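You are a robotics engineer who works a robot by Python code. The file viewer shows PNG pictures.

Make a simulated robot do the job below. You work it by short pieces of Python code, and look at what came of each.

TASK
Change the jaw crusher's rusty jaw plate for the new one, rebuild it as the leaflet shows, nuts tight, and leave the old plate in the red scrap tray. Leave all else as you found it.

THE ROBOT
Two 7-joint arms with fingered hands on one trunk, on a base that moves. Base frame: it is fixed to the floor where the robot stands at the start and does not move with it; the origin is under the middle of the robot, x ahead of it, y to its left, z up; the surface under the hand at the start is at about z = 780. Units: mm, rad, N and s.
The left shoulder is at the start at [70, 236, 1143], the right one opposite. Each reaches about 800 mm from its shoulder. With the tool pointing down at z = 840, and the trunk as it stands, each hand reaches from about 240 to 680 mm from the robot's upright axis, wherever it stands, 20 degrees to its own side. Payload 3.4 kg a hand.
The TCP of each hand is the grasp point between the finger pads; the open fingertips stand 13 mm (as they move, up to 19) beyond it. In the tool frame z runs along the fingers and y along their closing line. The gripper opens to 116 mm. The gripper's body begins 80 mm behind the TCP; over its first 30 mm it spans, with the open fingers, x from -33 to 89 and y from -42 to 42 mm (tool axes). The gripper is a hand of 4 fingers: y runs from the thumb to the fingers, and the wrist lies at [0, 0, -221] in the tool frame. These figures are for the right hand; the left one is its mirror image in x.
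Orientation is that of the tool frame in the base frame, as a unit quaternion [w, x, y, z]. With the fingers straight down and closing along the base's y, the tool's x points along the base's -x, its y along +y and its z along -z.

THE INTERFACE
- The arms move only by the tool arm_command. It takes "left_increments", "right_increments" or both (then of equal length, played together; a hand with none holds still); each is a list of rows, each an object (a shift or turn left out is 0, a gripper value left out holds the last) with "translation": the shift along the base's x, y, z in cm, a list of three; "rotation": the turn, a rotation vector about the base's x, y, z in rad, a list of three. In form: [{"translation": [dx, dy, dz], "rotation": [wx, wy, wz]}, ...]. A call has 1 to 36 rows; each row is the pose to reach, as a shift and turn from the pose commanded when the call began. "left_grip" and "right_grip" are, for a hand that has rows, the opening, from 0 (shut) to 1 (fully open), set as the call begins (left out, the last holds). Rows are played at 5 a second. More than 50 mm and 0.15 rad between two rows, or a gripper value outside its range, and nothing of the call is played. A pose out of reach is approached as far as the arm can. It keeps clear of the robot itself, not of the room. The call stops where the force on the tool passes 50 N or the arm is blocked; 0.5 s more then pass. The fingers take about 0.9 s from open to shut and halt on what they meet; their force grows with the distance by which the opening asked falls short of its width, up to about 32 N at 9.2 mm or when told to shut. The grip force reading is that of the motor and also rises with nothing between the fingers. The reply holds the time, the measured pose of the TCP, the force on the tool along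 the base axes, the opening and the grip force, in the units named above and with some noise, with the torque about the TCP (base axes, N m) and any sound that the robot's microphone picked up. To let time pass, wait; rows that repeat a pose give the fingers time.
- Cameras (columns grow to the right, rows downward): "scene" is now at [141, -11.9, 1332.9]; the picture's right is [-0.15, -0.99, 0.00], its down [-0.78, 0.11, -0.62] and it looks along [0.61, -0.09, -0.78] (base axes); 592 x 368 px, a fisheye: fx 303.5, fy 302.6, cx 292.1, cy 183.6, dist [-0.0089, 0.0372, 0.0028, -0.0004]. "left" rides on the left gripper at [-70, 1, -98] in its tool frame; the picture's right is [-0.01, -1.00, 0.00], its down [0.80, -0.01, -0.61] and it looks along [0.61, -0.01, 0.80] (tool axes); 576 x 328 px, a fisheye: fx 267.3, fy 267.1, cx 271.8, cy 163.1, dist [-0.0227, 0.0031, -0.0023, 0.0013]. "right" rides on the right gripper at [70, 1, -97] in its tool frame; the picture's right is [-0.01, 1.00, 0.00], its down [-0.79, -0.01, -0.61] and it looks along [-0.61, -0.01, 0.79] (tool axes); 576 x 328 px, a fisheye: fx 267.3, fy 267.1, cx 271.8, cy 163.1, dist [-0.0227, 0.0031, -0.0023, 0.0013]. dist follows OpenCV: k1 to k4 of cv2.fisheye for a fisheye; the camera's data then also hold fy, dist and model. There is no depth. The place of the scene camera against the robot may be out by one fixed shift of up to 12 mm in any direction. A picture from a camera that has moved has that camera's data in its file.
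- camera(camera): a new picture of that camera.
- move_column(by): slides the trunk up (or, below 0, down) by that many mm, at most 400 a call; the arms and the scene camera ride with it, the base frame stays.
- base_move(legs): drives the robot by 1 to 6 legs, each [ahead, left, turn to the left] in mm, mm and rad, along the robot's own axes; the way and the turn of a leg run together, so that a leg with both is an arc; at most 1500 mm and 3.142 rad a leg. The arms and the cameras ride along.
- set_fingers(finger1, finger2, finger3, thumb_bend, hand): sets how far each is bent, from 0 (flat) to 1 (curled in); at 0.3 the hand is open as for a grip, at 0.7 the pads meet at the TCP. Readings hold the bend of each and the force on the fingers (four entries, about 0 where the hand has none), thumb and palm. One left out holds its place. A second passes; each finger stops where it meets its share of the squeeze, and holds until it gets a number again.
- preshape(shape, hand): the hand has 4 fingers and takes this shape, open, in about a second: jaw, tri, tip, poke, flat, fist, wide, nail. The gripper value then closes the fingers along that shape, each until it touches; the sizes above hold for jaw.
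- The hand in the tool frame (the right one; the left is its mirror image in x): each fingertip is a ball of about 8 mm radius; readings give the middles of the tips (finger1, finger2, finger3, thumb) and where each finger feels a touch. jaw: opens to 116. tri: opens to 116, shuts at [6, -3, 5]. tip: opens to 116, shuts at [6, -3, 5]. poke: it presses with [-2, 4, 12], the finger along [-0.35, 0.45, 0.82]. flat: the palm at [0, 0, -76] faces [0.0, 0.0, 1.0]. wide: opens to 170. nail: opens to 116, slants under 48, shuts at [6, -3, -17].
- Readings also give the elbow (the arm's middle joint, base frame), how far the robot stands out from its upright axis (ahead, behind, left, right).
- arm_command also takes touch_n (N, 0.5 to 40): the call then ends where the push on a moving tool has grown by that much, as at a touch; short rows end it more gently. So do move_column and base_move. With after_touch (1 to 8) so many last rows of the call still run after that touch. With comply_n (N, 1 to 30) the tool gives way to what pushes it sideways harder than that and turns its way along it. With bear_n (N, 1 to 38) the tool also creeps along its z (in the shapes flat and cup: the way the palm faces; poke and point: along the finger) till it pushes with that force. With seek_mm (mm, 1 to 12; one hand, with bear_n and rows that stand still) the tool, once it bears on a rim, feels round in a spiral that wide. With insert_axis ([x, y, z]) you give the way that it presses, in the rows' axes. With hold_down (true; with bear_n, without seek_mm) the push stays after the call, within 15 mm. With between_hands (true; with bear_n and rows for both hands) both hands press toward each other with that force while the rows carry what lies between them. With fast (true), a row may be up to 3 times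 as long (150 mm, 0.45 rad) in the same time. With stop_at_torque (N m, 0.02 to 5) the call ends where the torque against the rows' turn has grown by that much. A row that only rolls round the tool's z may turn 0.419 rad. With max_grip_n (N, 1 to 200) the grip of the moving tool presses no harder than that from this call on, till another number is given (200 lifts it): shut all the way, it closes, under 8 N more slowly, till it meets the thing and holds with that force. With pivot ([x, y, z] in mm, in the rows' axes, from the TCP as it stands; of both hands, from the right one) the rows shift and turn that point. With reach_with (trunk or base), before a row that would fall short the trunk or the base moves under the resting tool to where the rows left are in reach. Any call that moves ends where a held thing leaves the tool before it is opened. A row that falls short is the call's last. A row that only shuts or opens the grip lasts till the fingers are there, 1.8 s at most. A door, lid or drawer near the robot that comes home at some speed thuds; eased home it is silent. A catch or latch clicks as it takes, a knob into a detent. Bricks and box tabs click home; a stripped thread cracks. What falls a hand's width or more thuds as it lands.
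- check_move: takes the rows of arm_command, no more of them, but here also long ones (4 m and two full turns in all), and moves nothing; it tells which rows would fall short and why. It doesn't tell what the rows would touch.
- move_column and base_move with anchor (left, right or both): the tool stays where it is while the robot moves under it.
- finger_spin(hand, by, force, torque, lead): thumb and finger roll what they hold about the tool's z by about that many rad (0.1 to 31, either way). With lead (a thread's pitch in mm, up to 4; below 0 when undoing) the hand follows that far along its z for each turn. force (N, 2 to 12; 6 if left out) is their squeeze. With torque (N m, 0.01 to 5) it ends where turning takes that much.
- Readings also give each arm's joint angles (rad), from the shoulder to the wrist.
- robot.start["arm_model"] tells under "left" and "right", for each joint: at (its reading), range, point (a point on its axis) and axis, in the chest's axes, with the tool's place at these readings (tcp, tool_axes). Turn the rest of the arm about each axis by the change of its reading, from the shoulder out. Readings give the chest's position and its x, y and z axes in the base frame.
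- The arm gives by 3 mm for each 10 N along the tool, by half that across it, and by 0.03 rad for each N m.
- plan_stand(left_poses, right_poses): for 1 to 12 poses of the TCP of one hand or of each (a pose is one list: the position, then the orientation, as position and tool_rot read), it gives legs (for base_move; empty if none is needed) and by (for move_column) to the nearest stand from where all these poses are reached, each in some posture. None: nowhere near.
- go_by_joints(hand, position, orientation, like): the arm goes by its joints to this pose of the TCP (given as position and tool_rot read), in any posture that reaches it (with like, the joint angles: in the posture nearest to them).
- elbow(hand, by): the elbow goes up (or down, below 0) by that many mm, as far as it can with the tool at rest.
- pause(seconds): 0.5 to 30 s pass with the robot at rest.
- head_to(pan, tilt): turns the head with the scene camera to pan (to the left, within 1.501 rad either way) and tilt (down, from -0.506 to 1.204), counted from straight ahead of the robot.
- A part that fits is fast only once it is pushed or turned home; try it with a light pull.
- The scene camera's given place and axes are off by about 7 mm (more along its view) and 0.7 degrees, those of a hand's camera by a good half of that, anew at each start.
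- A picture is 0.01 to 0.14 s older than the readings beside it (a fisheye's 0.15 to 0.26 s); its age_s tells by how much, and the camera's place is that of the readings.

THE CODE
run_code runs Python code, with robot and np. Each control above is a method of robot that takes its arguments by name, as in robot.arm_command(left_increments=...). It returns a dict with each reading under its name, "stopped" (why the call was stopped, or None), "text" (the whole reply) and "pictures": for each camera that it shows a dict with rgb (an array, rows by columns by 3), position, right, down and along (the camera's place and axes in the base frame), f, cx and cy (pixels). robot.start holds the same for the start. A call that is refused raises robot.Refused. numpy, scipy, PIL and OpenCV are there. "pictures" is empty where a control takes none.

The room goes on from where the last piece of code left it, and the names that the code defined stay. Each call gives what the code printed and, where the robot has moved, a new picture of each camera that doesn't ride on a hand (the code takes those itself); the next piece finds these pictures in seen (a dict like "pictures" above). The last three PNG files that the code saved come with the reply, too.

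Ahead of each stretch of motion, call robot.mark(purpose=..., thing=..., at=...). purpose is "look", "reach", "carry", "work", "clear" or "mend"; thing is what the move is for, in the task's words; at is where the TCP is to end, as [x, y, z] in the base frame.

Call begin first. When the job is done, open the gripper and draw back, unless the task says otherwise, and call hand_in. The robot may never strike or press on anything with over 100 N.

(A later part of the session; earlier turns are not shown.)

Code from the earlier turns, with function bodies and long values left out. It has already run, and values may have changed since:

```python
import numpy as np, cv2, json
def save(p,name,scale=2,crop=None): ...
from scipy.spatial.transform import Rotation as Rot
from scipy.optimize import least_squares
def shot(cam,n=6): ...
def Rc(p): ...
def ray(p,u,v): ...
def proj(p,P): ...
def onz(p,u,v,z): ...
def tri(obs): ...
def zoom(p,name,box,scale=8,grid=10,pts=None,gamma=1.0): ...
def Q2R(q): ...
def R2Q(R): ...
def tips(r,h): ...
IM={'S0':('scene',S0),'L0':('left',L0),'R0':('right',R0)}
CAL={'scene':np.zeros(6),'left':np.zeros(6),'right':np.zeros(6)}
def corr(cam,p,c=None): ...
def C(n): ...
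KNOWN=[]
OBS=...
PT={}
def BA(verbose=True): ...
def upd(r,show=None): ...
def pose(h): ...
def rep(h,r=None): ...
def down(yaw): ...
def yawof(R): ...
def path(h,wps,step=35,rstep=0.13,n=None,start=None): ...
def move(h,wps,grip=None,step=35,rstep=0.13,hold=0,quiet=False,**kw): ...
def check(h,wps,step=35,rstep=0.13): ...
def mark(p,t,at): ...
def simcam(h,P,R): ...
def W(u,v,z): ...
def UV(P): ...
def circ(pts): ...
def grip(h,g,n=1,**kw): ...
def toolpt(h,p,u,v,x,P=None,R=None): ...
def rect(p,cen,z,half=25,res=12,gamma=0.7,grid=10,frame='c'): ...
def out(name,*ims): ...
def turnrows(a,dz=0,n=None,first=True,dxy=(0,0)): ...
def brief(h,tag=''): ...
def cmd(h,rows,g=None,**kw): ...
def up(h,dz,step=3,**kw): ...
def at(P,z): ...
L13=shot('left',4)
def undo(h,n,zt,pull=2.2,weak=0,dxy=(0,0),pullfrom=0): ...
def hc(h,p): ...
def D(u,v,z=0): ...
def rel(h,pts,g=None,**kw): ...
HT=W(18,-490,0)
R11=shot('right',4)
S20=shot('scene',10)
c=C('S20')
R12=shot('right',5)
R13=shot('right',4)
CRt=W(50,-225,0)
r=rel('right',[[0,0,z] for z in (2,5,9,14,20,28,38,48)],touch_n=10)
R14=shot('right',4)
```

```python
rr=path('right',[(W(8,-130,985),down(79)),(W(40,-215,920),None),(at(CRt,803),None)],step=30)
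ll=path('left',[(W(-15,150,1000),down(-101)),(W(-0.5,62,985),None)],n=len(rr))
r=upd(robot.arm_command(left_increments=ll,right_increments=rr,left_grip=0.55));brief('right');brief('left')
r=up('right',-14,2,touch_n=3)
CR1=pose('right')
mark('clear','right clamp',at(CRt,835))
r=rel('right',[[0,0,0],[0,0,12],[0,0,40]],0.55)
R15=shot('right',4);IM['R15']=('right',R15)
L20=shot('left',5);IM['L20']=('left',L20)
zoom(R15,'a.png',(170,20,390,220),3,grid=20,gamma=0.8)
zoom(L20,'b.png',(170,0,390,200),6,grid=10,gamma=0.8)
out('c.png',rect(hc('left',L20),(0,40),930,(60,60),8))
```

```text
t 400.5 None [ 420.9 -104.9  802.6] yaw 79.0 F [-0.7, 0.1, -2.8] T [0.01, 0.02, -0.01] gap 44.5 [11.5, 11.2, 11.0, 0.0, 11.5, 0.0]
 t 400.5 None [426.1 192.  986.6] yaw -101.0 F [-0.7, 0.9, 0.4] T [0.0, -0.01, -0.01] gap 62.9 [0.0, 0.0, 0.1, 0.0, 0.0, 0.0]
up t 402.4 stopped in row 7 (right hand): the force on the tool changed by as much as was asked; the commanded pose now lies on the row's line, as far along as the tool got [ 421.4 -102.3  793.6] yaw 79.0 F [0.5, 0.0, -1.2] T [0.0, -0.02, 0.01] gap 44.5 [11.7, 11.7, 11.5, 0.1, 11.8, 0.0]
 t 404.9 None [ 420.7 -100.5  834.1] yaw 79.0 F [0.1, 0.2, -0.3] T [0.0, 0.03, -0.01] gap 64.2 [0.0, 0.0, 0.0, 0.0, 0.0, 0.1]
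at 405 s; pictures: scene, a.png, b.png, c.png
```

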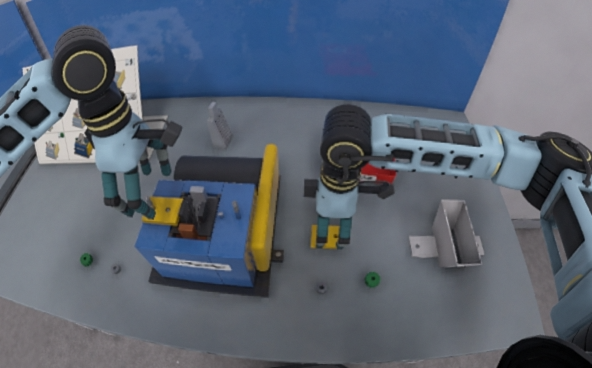

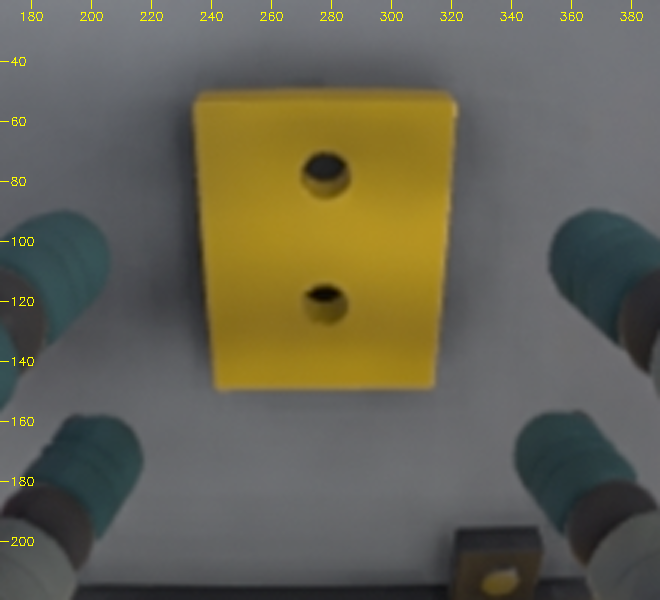

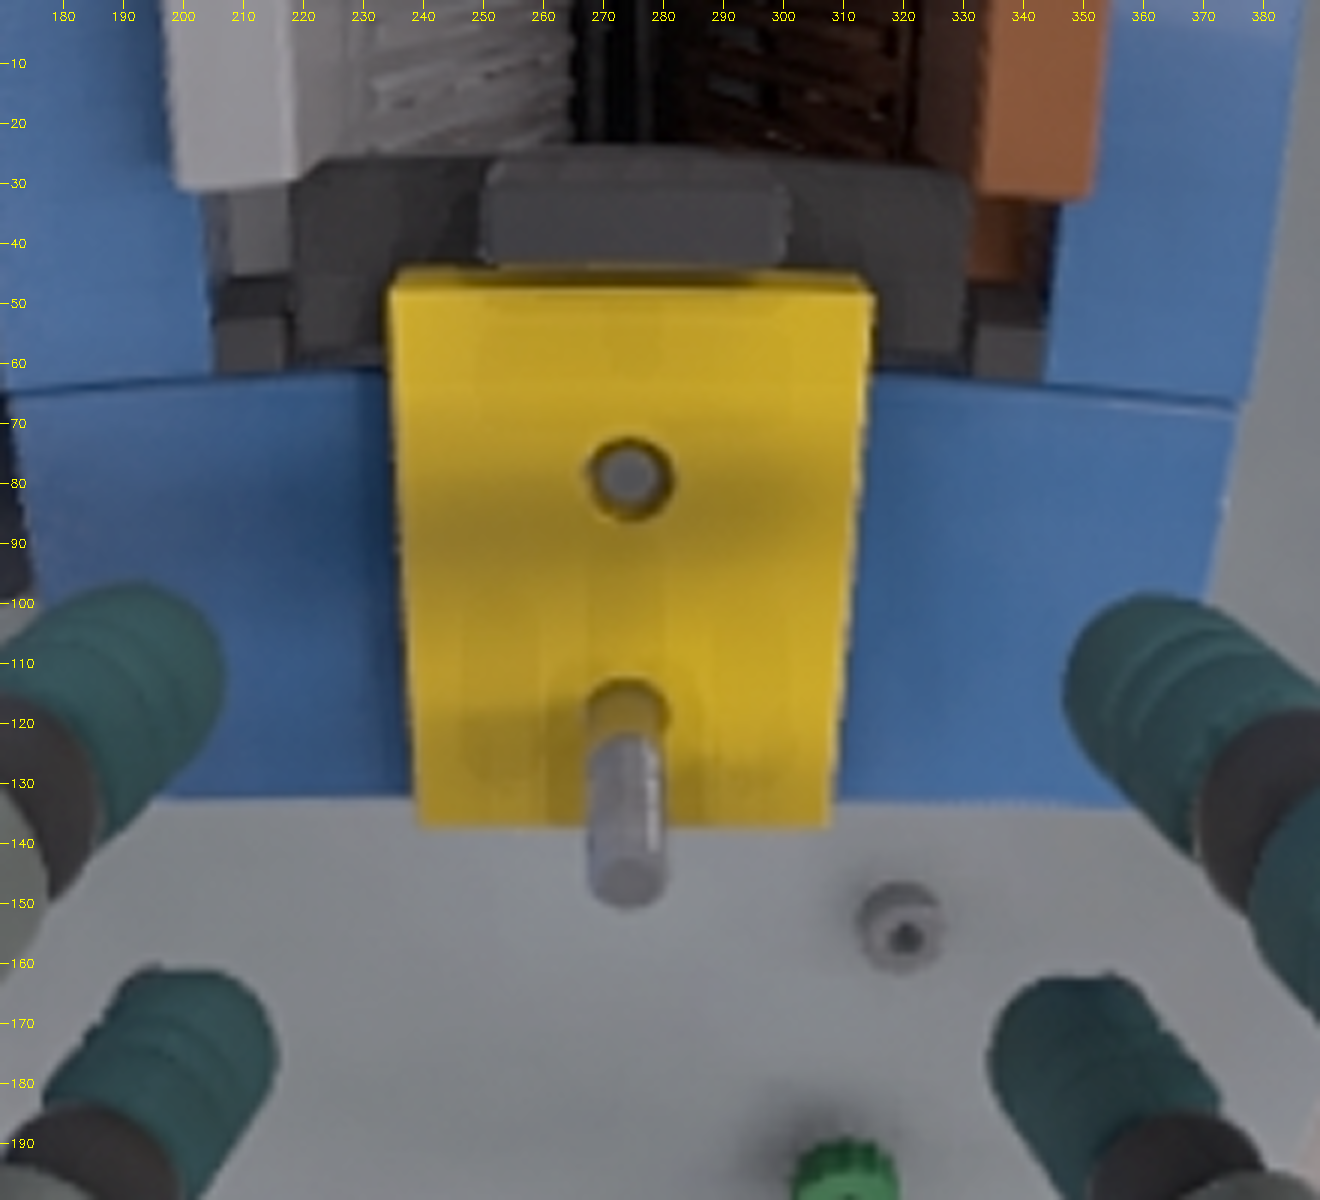

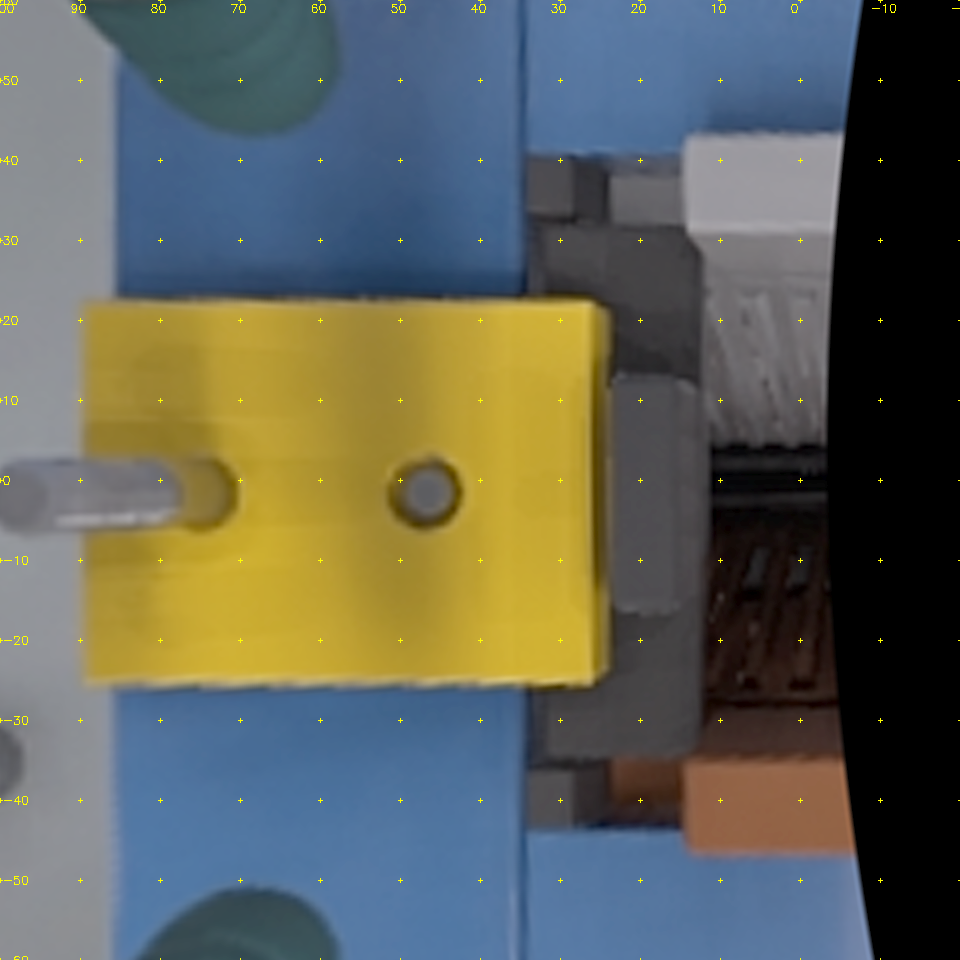

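```python
mark('reach','left clamp',W(-1,57,934))
rel('left',[D(0.3,-4,-20),D(0.4,-6,-38),D(0.4,-6,-47)])
r=up('left',-9,1.5,touch_n=2.5)
r=rel('left',[[0,0,0.5]]*2,0.25,max_grip_n=14);print(r['left_fingertips'],r.get('left_touch'))
CL0=pose('left')
L21=shot('left',4);IM['L21']=('left',L21)
CLt=W(35,225,0)
mark('carry','left clamp',at(CLt,794))
r=rel('left',[[0,0,z] for z in (2,5,9,14,20,28,39,52)],touch_n=10)
L22=shot('left',4);IM['L22']=('left',L22)
zoom(L21,'a.png',(170,40,390,240),4,grid=10,gamma=0.8)
zoom(L22,'b.png',(170,0,390,240),4,grid=10,gamma=0.8)
```

```text
t 406.0 None [427.5 184.2 938.3] yaw -101.0 F [-0.8, 1.2, 0.9] T [0.02, 0.0, 0.0] gap 62.9 [0.1, 0.1, 0.0, 0.0, 0.0, 0.1]
up t 407.7 stopped in row 6 (left hand): the force on the tool changed by as much as was asked; the commanded pose now lies on the row's line, as far along as the tool got [427.3 183.9 932.7] yaw -101.0 F [-0.3, 0.1, -0.4] T [0.02, 0.04, -0.01] gap 63.4 [0.0, 0.0, 0.0, 0.0, 0.0, 0.0]
 t 408.9 None [427.2 184.  933. ] yaw -101.0 F [-0.4, 0.2, 0.8] T [0.04, -0.03, 0.05] gap 43.6 [11.9, 11.9, 12.5, 0.0, 11.3, 0.0]
[[-19.0, 29.4, 4.1], [19.3, 29.1, 4.0], [18.6, -28.9, 4.0], [-19.0, -28.5, 3.5]] [[-19.0, 24.8, 5.5], [18.4, 24.0, 5.3], [18.6, -25.1, 6.1], [-19.0, -23.3, 3.3]]
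 t 411.8 None [427.2 183.9 985.7] yaw -101.0 F [-0.2, 0.7, -2.1] T [-0.04, 0.01, 0.02] gap 43.6 [11.5, 11.4, 11.5, 0.1, 11.4, 0.0]
at 412 s; pictures: scene, a.png, b.png
```

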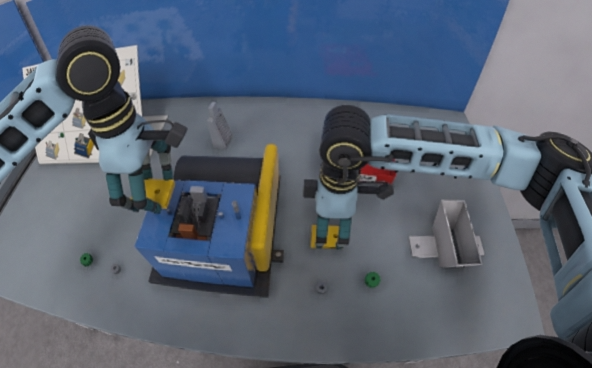

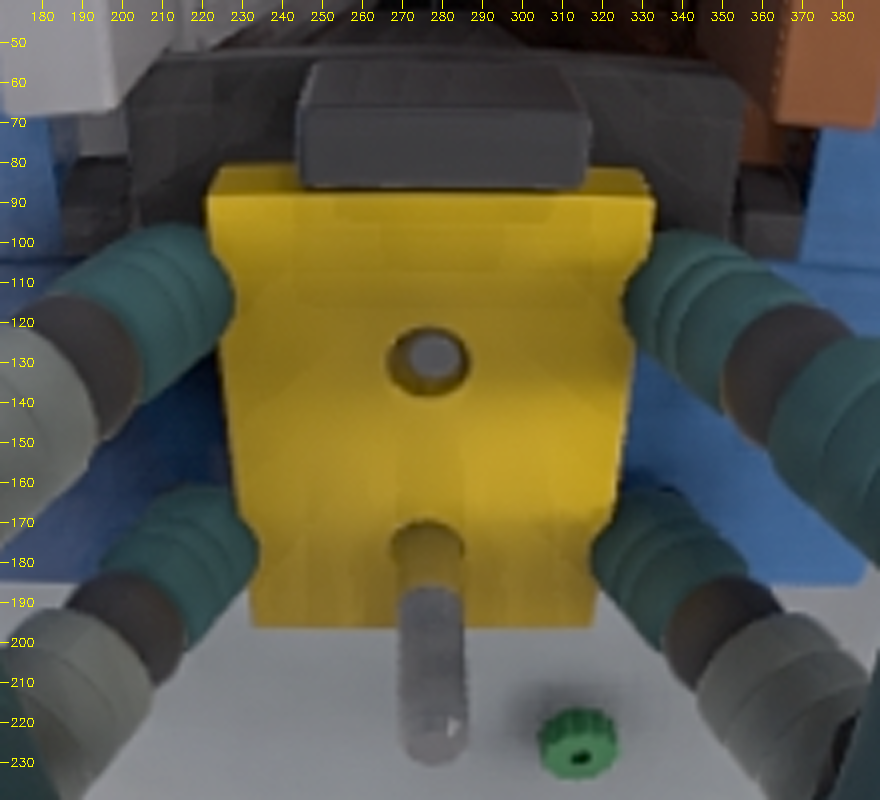

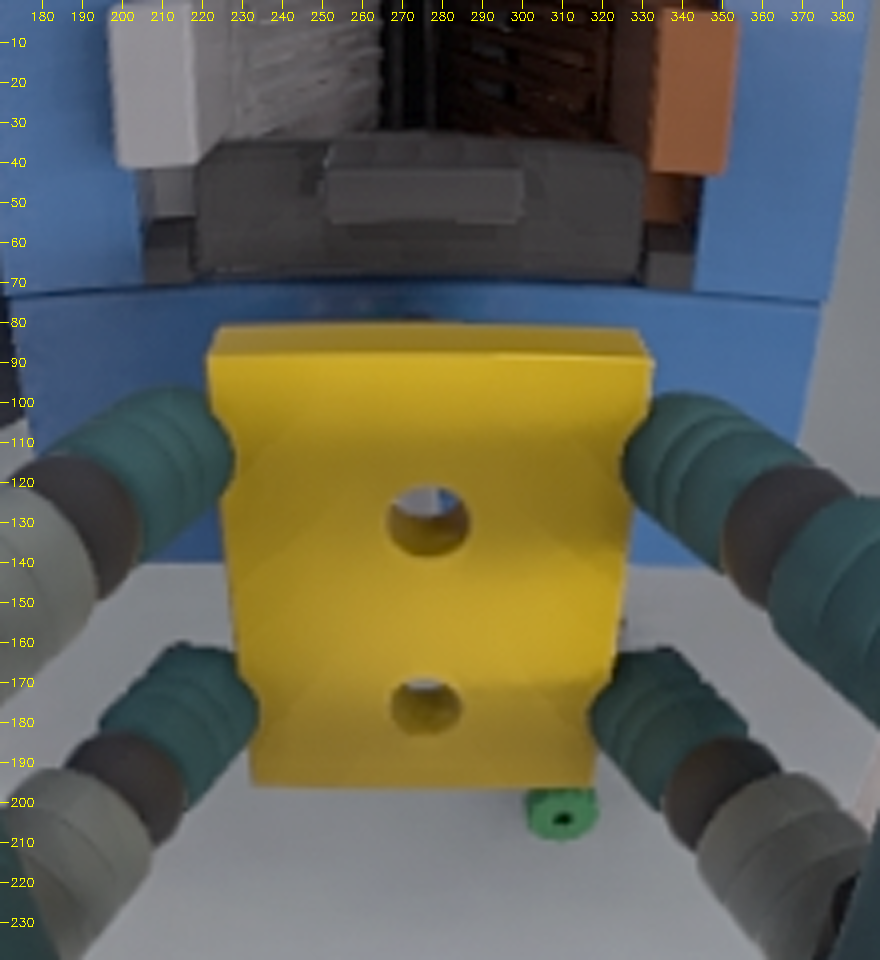

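```python
move('left',[(W(5,130,987),down(-101)),(W(28,215,920),None),(at(CLt,803),None)],step=30)
r=up('left',-14,2,touch_n=3)
CL1=pose('left')
mark('clear','left clamp',at(CLt,835))
r=rel('left',[[0,0,0],[0,0,12],[0,0,40]],0.55)
L23=shot('left',4);IM['L23']=('left',L23)
S23=shot('scene',10);IM['S23']=('scene',S23)
zoom(S23,'a.png',(150,170,250,255),14,grid=5,gamma=0.6)
zoom(R12,'b.png',(200,110,350,210),10,grid=5,gamma=0.55)
zoom(L22,'c.png',(185,0,365,80),9,grid=5,gamma=0.55)
```

```text
left t 414.9 stop None pos [493.6 343.7 802.9] yaw -101.0 z [-0.001, 0.002, -1.0] F [-0.4, 0.3, -2.6] T [0.01, -0.02, -0.01] gap 43.5 gf 14.3 [11.3, 11.4, 11.3, 0.1, 11.3, 0.0] q [1.152, 1.068, -1.356, 1.578, 1.367, -1.419, 0.312]
   > left joints allow a turn about the tool's z of: [3.316, -2.618]
up t 416.9 stopped in row 7 (left hand): the force on the tool changed by as much as was asked; the commanded pose now lies on the row's line, as far along as the tool got [493.6 343.9 794.5] yaw -101.0 F [0.6, 0.6, -3.1] T [0.01, -0.02, 0.0] gap 43.5 [11.6, 11.9, 12.2, 0.1, 11.3, 0.0]
 t 418.9 None [493.5 343.4 836.1] yaw -101.0 F [0.3, 0.4, -0.4] T [0.03, 0.0, 0.06] gap 62.9 [0.1, 0.1, 0.0, 0.0, 0.0, 0.0]
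at 419 s; pictures: scene, a.png, b.png, c.png
```

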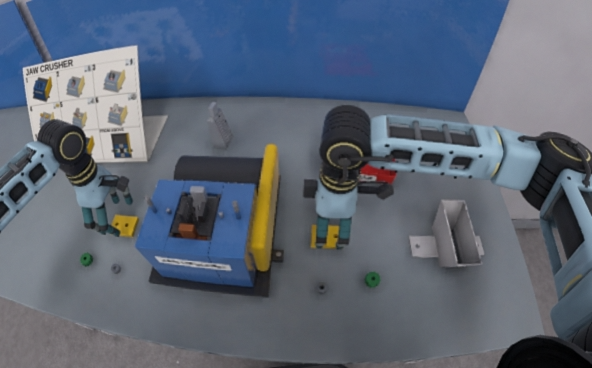

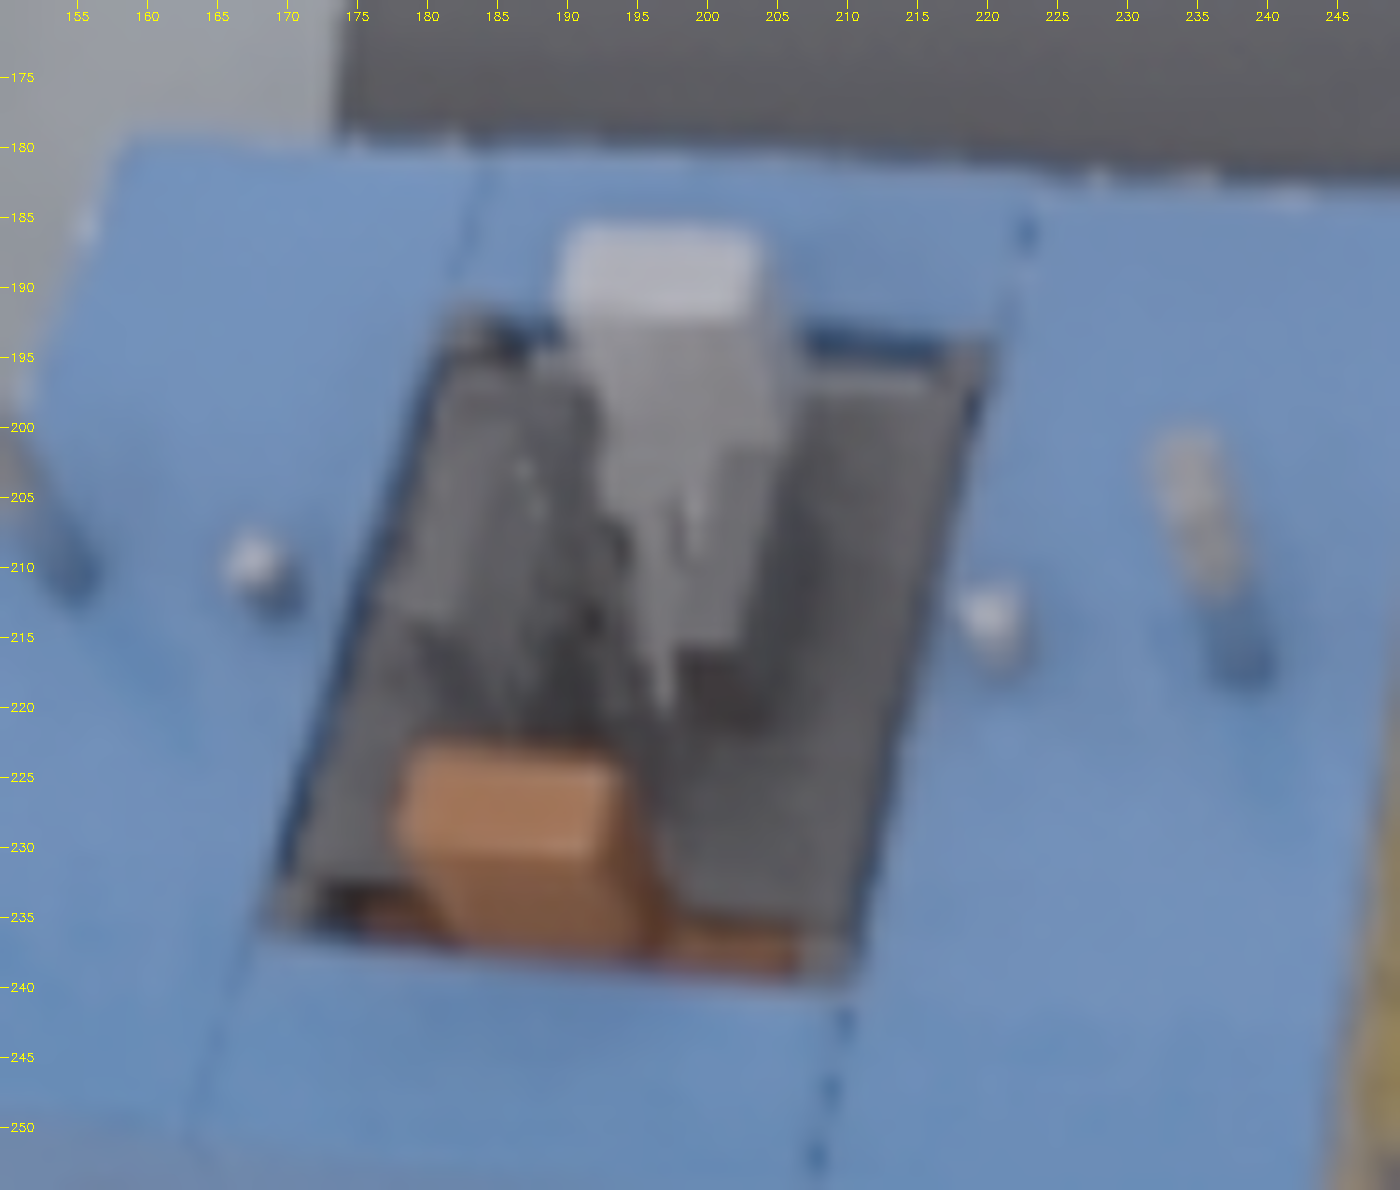

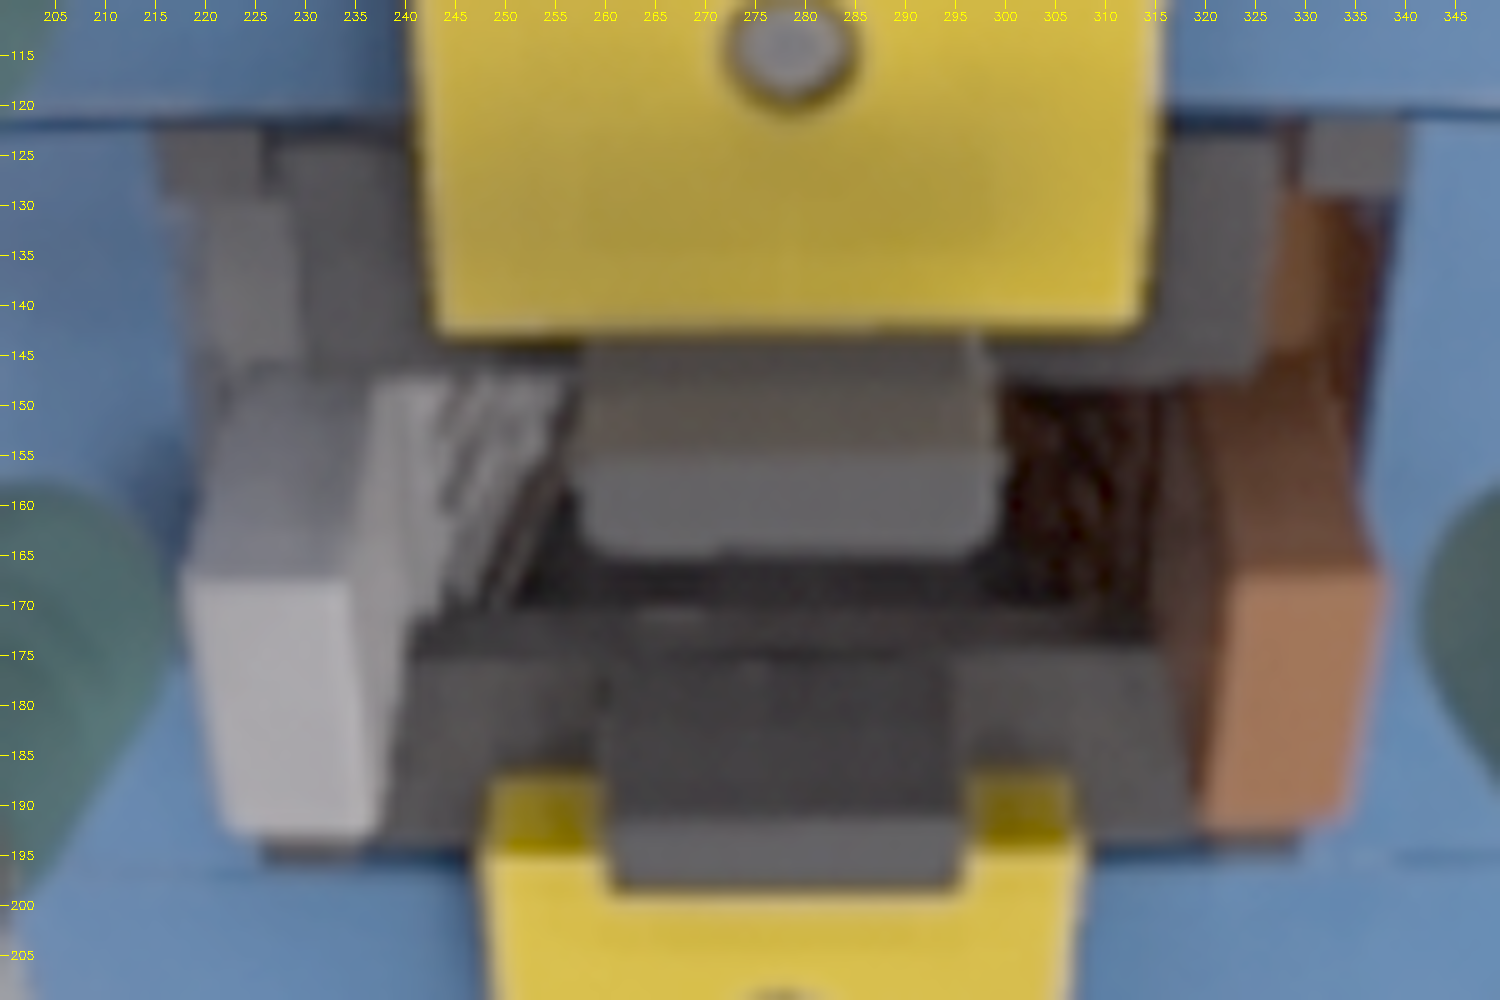

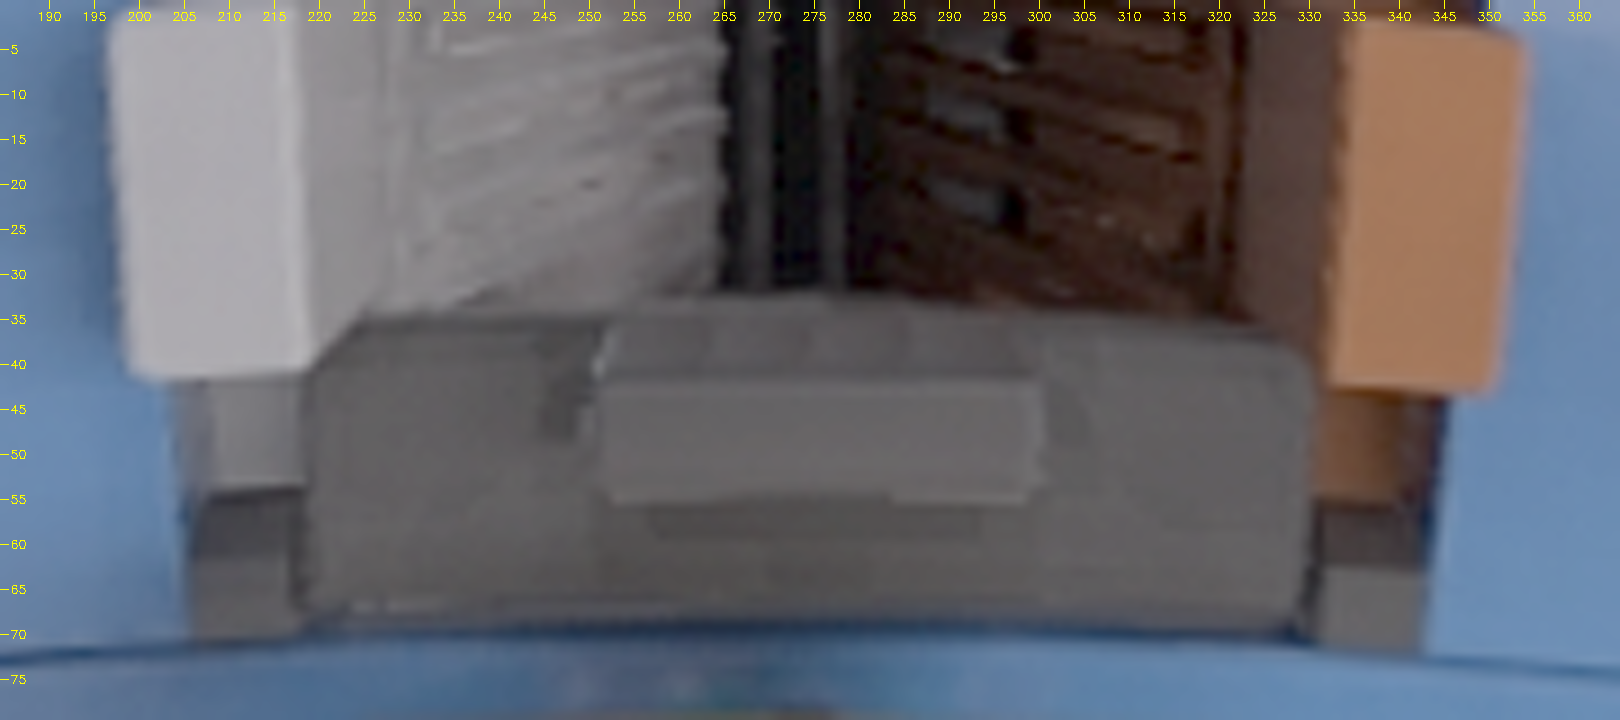

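```python
OBS.update({
'rNR':[('R12',337.7,166.5),('S23',191.7,230.5),('R9',298,148),('R10',294,117)],
'rNL':[('R12',334.3,192),('S23',177.3,229),('L22',351,43.5),('R9',261,148),('R10',263.5,117),('L20',351.3,32.7)],
'rFR':[('R12',322.7,166.7),('S23',194,224),('R9',298,132.5),('R10',294,104.7),('L22',334,2.5)],
'rFL':[('R12',319.5,192.5),('S23',179.5,222.5),('L22',332,42.5),('L20',332.5,32),('R9',260.7,132.5),('R10',263,104.7)],
'gFR':[('R12',218,167.3),('S23',204,186.3)],'gNR':[('R12',234,167.5),('S23',202.3,192.3)],
'gFL':[('R12',222,193),('L22',199,41.5),('L20',199,31.3),('S23',190.3,185.7)],
'gNL':[('R12',237,193),('L22',219,40.5),('L20',219,30),('S23',189,191.5)],
'clFI':[('L22',251,41.7),('R12',259.7,191),('L21',244.5,67)],'clNI':[('L22',300.5,41.5),('R12',295.5,191),('L21',316.5,68.5)],
'clFO':[('L22',252.3,55.5),('R12',260.5,199),('L21',245,86)],'clNO':[('L22',299.5,55.5),('R12',295.3,198.7),('L21',315.5,86.5)],
'crFO':[('R12',256.7,155.7),('S23',205,201.7)],'crNO':[('R12',300,155),('S23',202.3,215.7)],'crNI':[('R12',298.5,165),('S23',197.7,215.7)],
'chNR':[('R12',341,121),('S23',210.7,240)],'chFR':[('R12',214.5,122),('S23',220.7,194)],'chNL':[('L22',342.5,72),('S23',168,236)],'chFL':[('L22',205.7,71.3),('S23',181,191.7)],
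'dowL':[('L20',274.5,79),('R12',277.8,212),('L21',278,128.7),('S23',167.5,209.3)],
'dowR':[('R12',278.3,114),('S23',220,213.3)],
'cheekL_FO':[('L22',218.5,68),('R12',238,194.5)],'cheekL_FI':[('R12',240.7,175.3),('L22',220.5,38.5)],
})
OBS['nutL']+=[('L20',274,146.3),('R9',142.5,108),('L13',278.5,135)];OBS['nutR']+=[('R9',416.5,106.5),('R12',280,94.3),('R5',275.5,154.5),('R13',278.5,156.5)]
import scipy.sparse as sp
def BA(verbose=True,show=None):
    names=[n for n in OBS if len(OBS[n])>1]
    X0=[tri([(C(i),u,v) for i,u,v in OBS[n]])[0] for n in names]
    cams=['scene','left','right']
    sig={'scene':np.array([10,10,12,.012,.012,.012]),'left':np.array([3,3,4,.007,.007,.007]),'right':np.array([3,3,4,.007,.007,.007])}
    ims=sorted({i for n in names for i,_,_ in OBS[n]}|{k[0] for k in KNOWN})
    per={i:([],[]) for i in ims}
    for j,n in enumerate(names):
        for i,u,v in OBS[n]: per[i][0].append(j);per[i][1].append((u,v))
    kn={i:[k for k in KNOWN if k[0]==i] for i in ims}
    def res(x,det=False):
        c={k:x[6*i:6*i+6] for i,k in enumerate(cams)}
        e=x[18:18+6*len(ims)].reshape(-1,6); X=x[18+6*len(ims):].reshape(-1,3); o=[];bad=[]
        for j,i in enumerate(ims):
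            cp=corr(IM[i][0],IM[i][1],c[IM[i][0]]+e[j])
            if per[i][0]:
                d=(proj(cp,X[per[i][0]])-per[i][1])/0.6;o.append(d.ravel())
                if det: bad+=[(i,names[a],b.round(1)) for a,b in zip(per[i][0],d) if np.linalg.norm(b)>2]
            if kn[i]:
                o.append(((proj(cp,np.array([k[1] for k in kn[i]]))-[k[2] for k in kn[i]])/kn[i][0][3]).ravel())
        if det: return bad
        for k in cams: o.append(c[k]/sig[k])
        o.append((e/np.array([.8,.8,.8,.003,.003,.003])).ravel())
        return np.concatenate(o)
    x0=np.concatenate([CAL[k] for k in cams]+[np.zeros(6*len(ims))]+X0)
    s=least_squares(res,x0,x_scale='jac',loss='soft_l1',f_scale=2,max_nfev=25)
    for i,k in enumerate(cams): CAL[k]=s.x[6*i:6*i+6]
    for j,i in enumerate(ims): EPS[i]=s.x[18+6*j:24+6*j]
    for n,P in zip(names,s.x[18+6*len(ims):].reshape(-1,3)): PT[n]=P
    if verbose:
        for k in cams: print(k,CAL[k][:3],np.degrees(CAL[k][3:]))
        print(res(s.x,True))
        for n in (show or names): print(n,UV(PT[n]))
EPS={}
def CE(n): return corr(IM[n][0],IM[n][1],CAL[IM[n][0]]+EPS.get(n,0))
BA()
```

```text
Traceback (most recent call last):
  File "code57", line 55, in <module>
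    BA()
    ~~^^
  File "code57", line 22, in BA
    X0=[tri([(C(i),u,v) for i,u,v in OBS[n]])[0] for n in names]
              ~^^^
  File "code5", line 10, in C
    def C(n): return corr(*IM[n])
                           ~~^^^
KeyError: 'L13'
at 419 s; pictures: none, as the robot has not moved
```

```python
IM['L13']=('left',L13)
BA()
```

```text
scene [-17.8   0.5   0.5] [-0.2 -0.6 -0.6]
left [-2.7  0.3 -4.9] [-0.3  0.3  0.1]
right [-3.1  3.2  0.7] [-0.2 -0.   0.1]
[('L22', 'cheekL_FI', array([ 2.1, -0.1])), ('R12', 'cheekL_FO', array([-2.3,  0.2])), ('R12', 'cheekL_FI', array([-5.6,  0.2]))]
nutL [  0.1  74.3 962.4]
hopNL [ -74.1   28.5 1000.2]
hopNR [ -73.5  -28.1 1000.4]
hopFL [  74.4   29.4 1000.6]
hopFR [  74.4  -28.3 1001.6]
blueNL [-68.4  91.4 919.5]
blueFL [ 69.8  92.5 918.6]
baseNL [-84.4 120.4 786.7]
leafTR [ 381.  242. 1047.]
leafBR [231.4 237.8 787.6]
flFR [ 25.  -88.3 932.7]
tabFL [327.   55.4 900.9]
tabNL [304.3  59.3 900.1]
tabNR [303.8  48.9 899.6]
leafTL [ 364.1  663.5 1045.3]
g36 [ 365.7  252.1 1018.4]
g2356 [318.1 384.  942.3]
faTL [267.2 343.7 853.3]
faBL [234.9 342.1 791.5]
flFL [ 24.3  90.5 932.8]
flNL [-23.9  88.8 935.3]
shNL [290.7  64.6 870. ]
footNL [291.1  66.1 781.2]
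nutLc [ -0.1  74.8 960.1]
nutR [  0.4 -73.5 962.7]
rNR [-41.3 -11.5 941.6]
rNL [-41.3  12.  941.9]
rFR [-30.3 -11.  941.1]
rFL [-30.4  12.2 941.9]
gFR [ 42.  -11.7 941.6]
gNR [ 30.9 -10.8 940.7]
gFL [ 41.7  12.1 942.2]
gNL [ 30.6  12.3 941.8]
clFI [ 13.7  14.4 937.4]
clNI [-13.4  14.  938.4]
clFO [ 13.5  22.2 938.1]
clNO [-13.4  21.6 938.7]
crFO [ 14.9 -18.5 937.6]
crNO [-13.9 -21.7 941.6]
crNI [-13.5 -13.  940.9]
chNR [-44.2 -36.9 921.5]
chFR [ 45.7 -34.7 918.1]
chNL [-44.5  35.8 921.1]
chFL [ 44.9  37.3 919.3]
dowL [  0.1  46.  930.1]
dowR [  0.3 -45.3 928.7]
cheekL_FO [ 35.5  35.  920. ]
cheekL_FI [ 33.3  15.7 917.4]
at 419 s; pictures: none, as the robot has not moved
```

```python
for y in(-11,-191):
    print(y);s=19 if y==-11 else -19
    check('left',[(W(30,190,960),down((-101+y)/2)),(W(s,60,1000),down(y)),(W(s,18,985),None),(W(s,18,936),None),(W(s,18,1060),None),(W(80,200,1060),None),(W(110,280,900),None)],step=45)
def tilt(yaw,az,ang): # lean the fingers toward azimuth az by ang
    a=np.radians(az);return Rot.from_rotvec(np.radians(ang)*np.array([np.sin(a),-np.cos(a),0])).as_matrix()@down(yaw)
for ang in(0,15,30):
    print('new plate',ang)
    check('left',[(np.array([600,250,1000]),tilt(-60,-20,ang/2)),(np.array([718,127,940]),tilt(-20,-20,ang)),(np.array([718,127,895]),None)],step=45)
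```

```text
-11
every row is in reach
left fingertips at the last pose, as now bent (base frame): [[603.0, 420.0, 893.0], [566.0, 427.0, 892.0], [550.0, 348.0, 892.0], [588.0, 341.0, 893.0]]
-191
every row is in reach
left fingertips at the last pose, as now bent (base frame): [[550.0, 348.0, 893.0], [588.0, 341.0, 892.0], [603.0, 420.0, 892.0], [566.0, 427.0, 893.0]]
new plate 0
left hand would fall short: row 9, 10, 11, 12, 13, 14 (row 9: the arm is stretched; short by 18.0 mm and 0.052 rad; no clear posture reaches the last pose from here; it does with the base 200.0 mm ahead and 0.0 to the left; with reach_with the robot looks for a place from which the rows are in reach)
left fingertips at the last pose, as now bent (base frame): [[749.0, 159.0, 888.0], [713.0, 172.0, 887.0], [686.0, 97.0, 887.0], [721.0, 84.0, 888.0]]
new plate 15
left hand would fall short: row 11, 12, 13, 14 (row 11: the arm is stretched; short by 17.0 mm and 0.052 rad; no clear posture reaches the last pose from here; it does with the base 100.0 mm ahead and 0.0 to the left; it does with the tool turned by [0.209, -0.471, 0.087] rad about the base axes; with reach_with the robot looks for a place from which the rows are in reach)
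left fingertips at the last pose, as now bent (base frame): [[749.0, 159.0, 893.0], [715.0, 171.0, 882.0], [687.0, 96.0, 882.0], [722.0, 84.0, 893.0]]
new plate 30
every row is in reach
left fingertips at the last pose, as now bent (base frame): [[748.0, 159.0, 898.0], [718.0, 170.0, 878.0], [690.0, 95.0, 878.0], [721.0, 84.0, 898.0]]
at 419 s; pictures: scene
```

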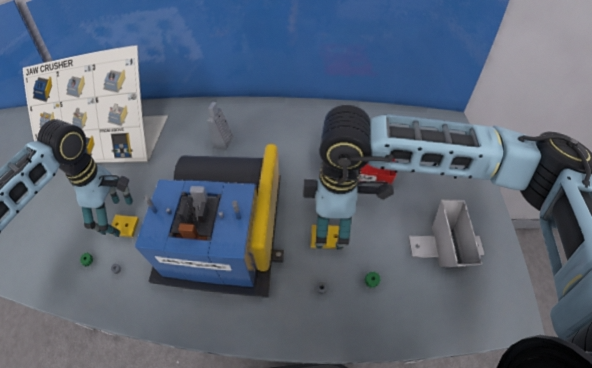

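```python
mark('reach','left cheek plate',W(19,18,936))
move('left',[(W(32,195,950),down(-70)),(W(19,70,1000),down(-20)),(W(19,18.5,978),down(-11))],grip=0.115)
r=upd(robot.set_fingers(hand='left',finger1=0.2,thumb_bend=0.2));brief('left');print(r['left_fingertips'],r['left_bend'])
L24=shot('left',6);IM['L24']=('left',L24)
zoom(L24,'a.png',(150,40,400,220),6,grid=10,gamma=0.6,pts=proj(hc('left',L24),[PT[k] for k in('clFI','clNI','clFO','clNO','rFL','rFR')]))
```

```text
left t 422.9 stop None pos [439.2 143.7 975.3] yaw -11.1 z [0.0, 0.002, -1.0] F [-0.7, 0.6, 0.1] T [-0.01, 0.0, -0.03] gap 14.2 gf 0.1 [0.0, 0.0, 0.0, 0.1, 0.1, 0.0] q [1.492, 0.745, -1.285, 1.906, 1.59, -1.812, 2.532]
   > left joints allow a turn about the tool's z of: [5.411, -0.349]
 t 424.2 None [439.2 143.8 975.2] yaw -11.1 F [0.0, -0.5, 0.5] T [-0.02, 0.01, 0.0] gap 93.6 [0.0, 0.1, 0.0, 0.1, 0.0, 0.0]
[[-19.4, 43.4, 7.1], [19.3, 15.1, 3.6], [19.2, -13.8, 4.1], [-18.7, -65.1, 3.0]] [0.46, 0.66, 0.66, 0.32]
at 424 s; pictures: scene, a.png
```

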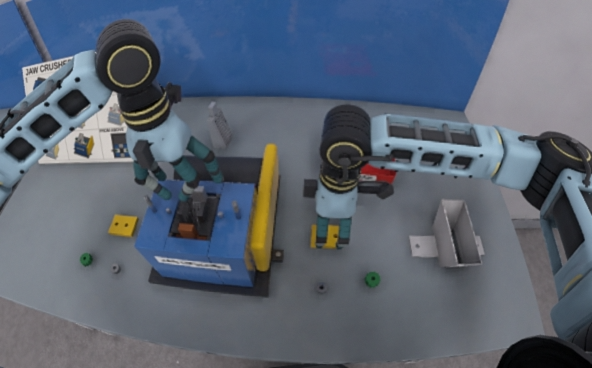

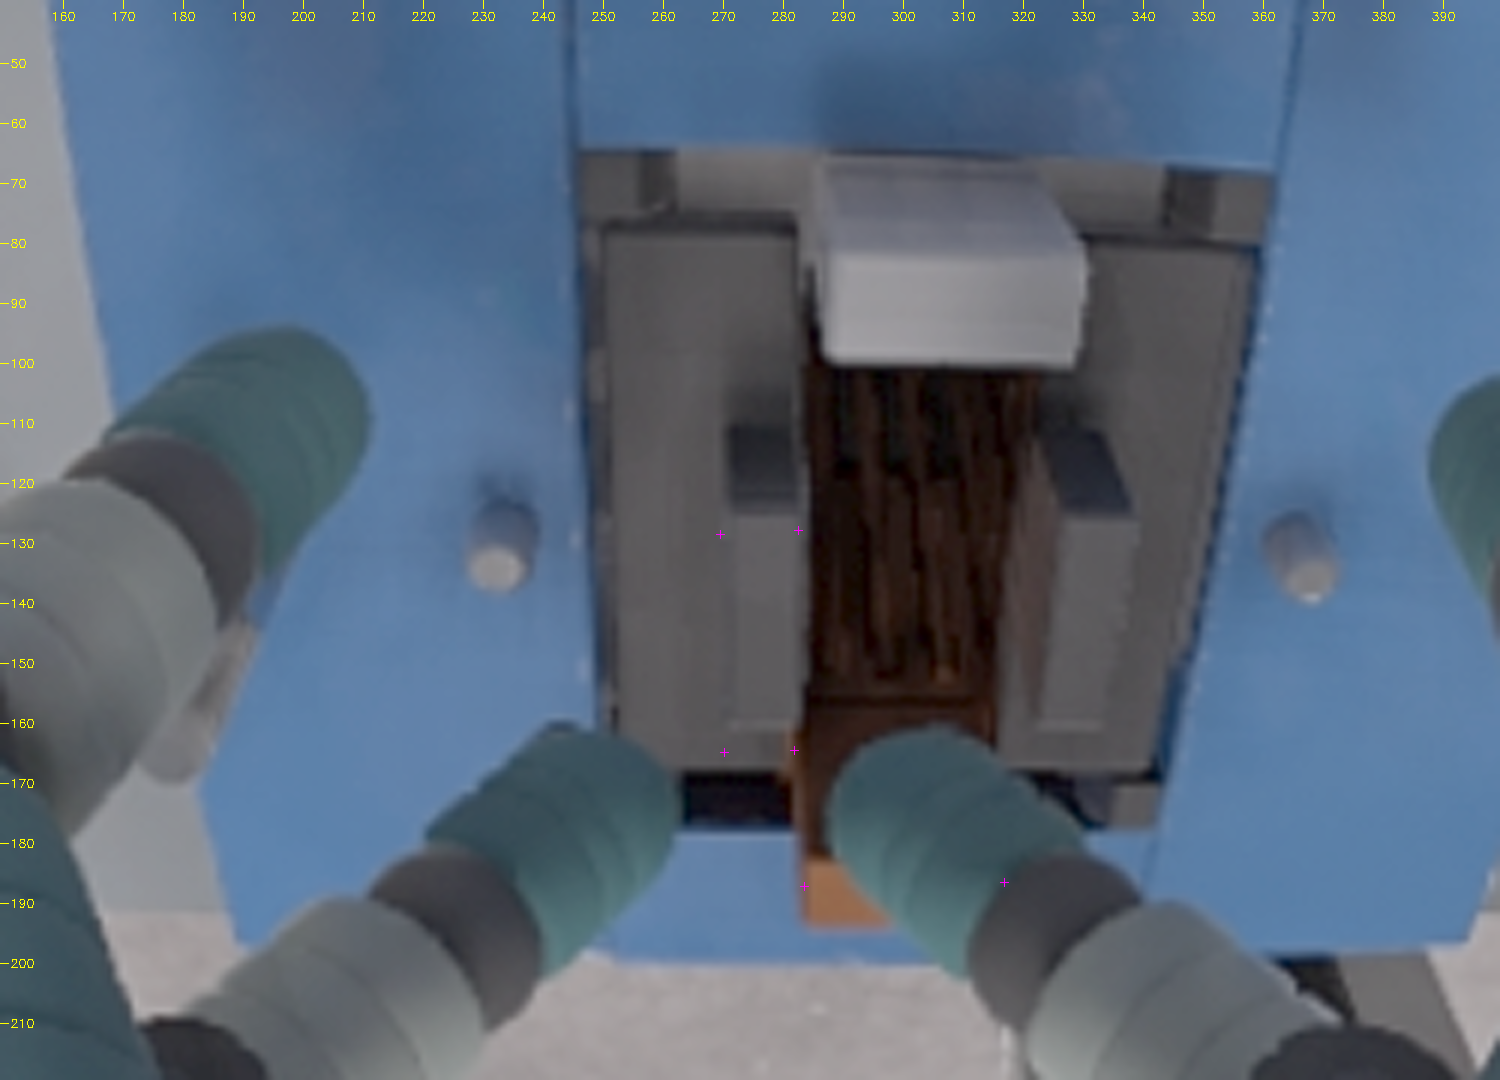

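```python
ps=[robot.camera(camera='left')['pictures']['left'] for _ in range(4)]
print([p['position'] for p in ps],L24['position'],hc('left',L24)['position']-(C('L24')['position']-L24['position']))
def pnp(h,p,obs):
    # true TCP pose from known points
    P0,R0_=pose(h)
    def f(x):
        c=simcam(h,P0+x[:3],Rot.from_rotvec(x[3:]).as_matrix()@R0_)
        return np.r_[np.concatenate([(proj(c,PT[k] if isinstance(k,str) else k)-[u,v])/0.6 for k,u,v in obs]),x[:3]/2,x[3:]/0.005]
    s=least_squares(f,np.zeros(6));print('res',np.round(s.fun[:-6]*0.6,1),'d',s.x[:3],np.degrees(s.x[3:]))
    return P0+s.x[:3],Rot.from_rotvec(s.x[3:]).as_matrix()@R0_
ob=[('gFL',286.7,81.7),('gFR',330.7,82.7),('gNL',287,99.7),('gNR',328.7,100.5),('clFO',270.7,124.3),('clFI',283.5,124.5),('clNO',271,160.5),('dowL',232,134.3),('dowR',368,136.7),('chFL',246,64.5),('chFR',361.7,68),('rFL',283,182.7),('rNL',283.5,193.7),('crFO',338.3,125.7),('crNO',332.7,160.5),('crNI',321.7,160.5),('chNR',341.7,177.5)]
for k,u,v in ob: OBS[k].append(('L24',u,v))
OBS['crFI']=[('L24',325.5,125.3),('R12',258,165)]
for k in('cheekL_FO','cheekL_FI'): OBS.pop(k)
BA(show=[k for k,_,_ in ob]+['crFI','nutL','nutR'])
P,R=pnp('left',L24,ob);print(UV(P),UV(pose('left')[0]))
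c=CE('L24');print('cheek top L',[UV(onz(c,u,v,919.5)) for u,v in[(250.3,78.3),(282,78.7),(252.7,167.5),(279,167.5)]],'R',[UV(onz(c,u,v,919.5)) for u,v in[(356.5,81),(340.5,167.5),(316,167.5)]])
```

```text
[array([ 507.4,  131.9, 1073.1]), array([ 507.4,  131.9, 1073.1]), array([ 507.4,  131.9, 1073.1]), array([ 507.4,  131.9, 1073.1])] [ 507.4  131.9 1073.1] [ 509.1  130.7 1072.2]
scene [-18.1   0.7   0.2] [-0.2 -0.6 -0.6]
left [-2.3  0.1 -5. ] [-0.4  0.2  0. ]
right [-3.4  3.2  1.1] [-0.2  0.1  0. ]
[]
gFL [ 41.8  12.6 941.3]
gFR [ 41.8 -11.1 940.7]
gNL [ 30.6  12.5 941. ]
gNR [ 30.7 -11.1 940.6]
clFO [ 13.3  21.7 938.5]
clFI [ 13.5  13.9 938.4]
clNO [-13.5  21.3 938.9]
dowL [ -0.   46.8 928.6]
dowR [  0.1 -45.3 928.8]
chFL [ 44.9  36.9 919.6]
chFR [ 45.2 -35.4 919.1]
rFL [-30.6  12.5 941.4]
rNL [-41.5  12.1 941.3]
crFO [ 14.1 -19.6 939.3]
crNO [-13.8 -20.  938.6]
crNI [-13.4 -12.2 939.2]
chNR [-44.6 -36.  919.9]
crFI [ 13.8 -11.6 939.1]
nutL [ -0.   74.4 962.4]
nutR [  0.4 -73.4 962.5]
res [ 0.9 -0.3 -0.  -0.  -0.   0.1 -0.3  0.2 -0.4 -0.1 -0.1 -0.5 -0.3 -0.1
  0.2  0.1  0.  -0.1 -0.3  0.1 -0.4  0.4  0.4 -0.2 -0.2  0.1  0.1 -0.5
 -0.   0.6 -0.2  0.5  0.4 -0. ] d [-2.3  0.6  1.5] [ 0.   0.2 -0.1]
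[ 17.7  18.8 976.7] [ 20.   18.7 975.2]
cheek top L [array([ 35.7,  34.4, 919.5]), array([ 35.5,  14.7, 919.5]), array([-35.1,  34.8, 919.5]), array([-35. ,  14.9, 919.5])] R [array([ 36.4, -33.3, 919.5]), array([-34.7, -33.1, 919.5]), array([-34.8, -13.5, 919.5])]
at 424 s; pictures: none, as the robot has not moved
```

```python
r=rel('left',[D(1,-0.8,-12),D(1.3,-1.1,-24)]);print(r['left_fingertips'],r['left_bend'])
```

```text
t 425.3 None [438.6 143.1 951.6] yaw -11.1 F [-0.5, 0.3, -0.5] T [0.02, 0.01, 0.02] gap 122.5 [0.1, 0.0, 0.0, 0.0, 0.0, 0.0]
[[-19.4, 62.3, 4.3], [19.3, 15.1, 3.6], [19.2, -13.8, 4.1], [-19.3, -76.3, -0.1]] [0.33, 0.66, 0.66, 0.18]
at 425 s; pictures: scene
```

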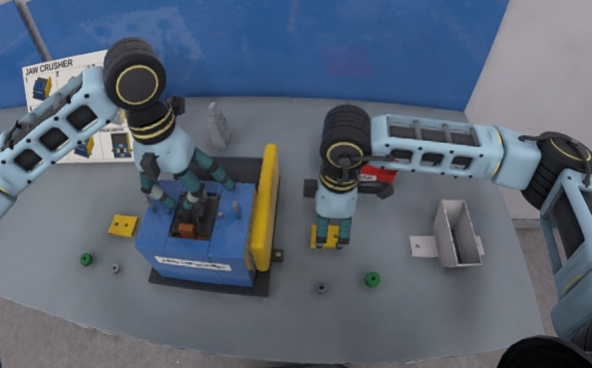

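```python
r=up('left',-17,2.5,touch_n=3,max_grip_n=30);print(r['left_fingertips'],r.get('left_touch'))
if not r['stopped']:
    r=upd(robot.set_fingers(hand='left',finger2=0.8,finger3=0.8));rep('left');print(r['left_fingertips'],r['left_bend'],r.get('left_touch'))
L25=shot('left',4);IM['L25']=('left',L25)
zoom(L25,'a.png',(150,60,400,240),6,grid=10,gamma=0.6)
```

```text
up t 427.1 None [438.6 143.3 934.4] yaw -11.1 F [0.0, 0.0, 0.1] T [0.0, 0.01, 0.0] gap 136.3 [0.1, 0.0, 0.1, 0.0, 0.0, 0.1]
[[-18.2, 76.5, 0.8], [19.3, 15.1, 3.6], [19.2, -13.8, 4.1], [-19.3, -76.3, -0.1]] None
left t 428.0 stop None pos [439.4 143.8 934.7] yaw -11.1 z [0.0, 0.002, -1.0] F [0.5, 0.2, 0.8] T [-0.04, 0.0, 0.01] gap 136.3 gf 9.1 [0.1, 8.9, 8.8, 0.0, 0.0, 0.0] q [1.417, 0.759, -1.326, 1.925, 1.508, -1.738, 2.524]
[[-18.2, 76.5, 0.8], [19.1, 10.3, 2.9], [20.0, -8.7, 3.2], [-19.3, -76.3, -0.1]] [0.2, 0.69, 0.7, 0.18] [None, [19.0, 5.7, 3.4], [19.3, -4.8, 3.2], None]
at 428 s; pictures: scene, a.png
```

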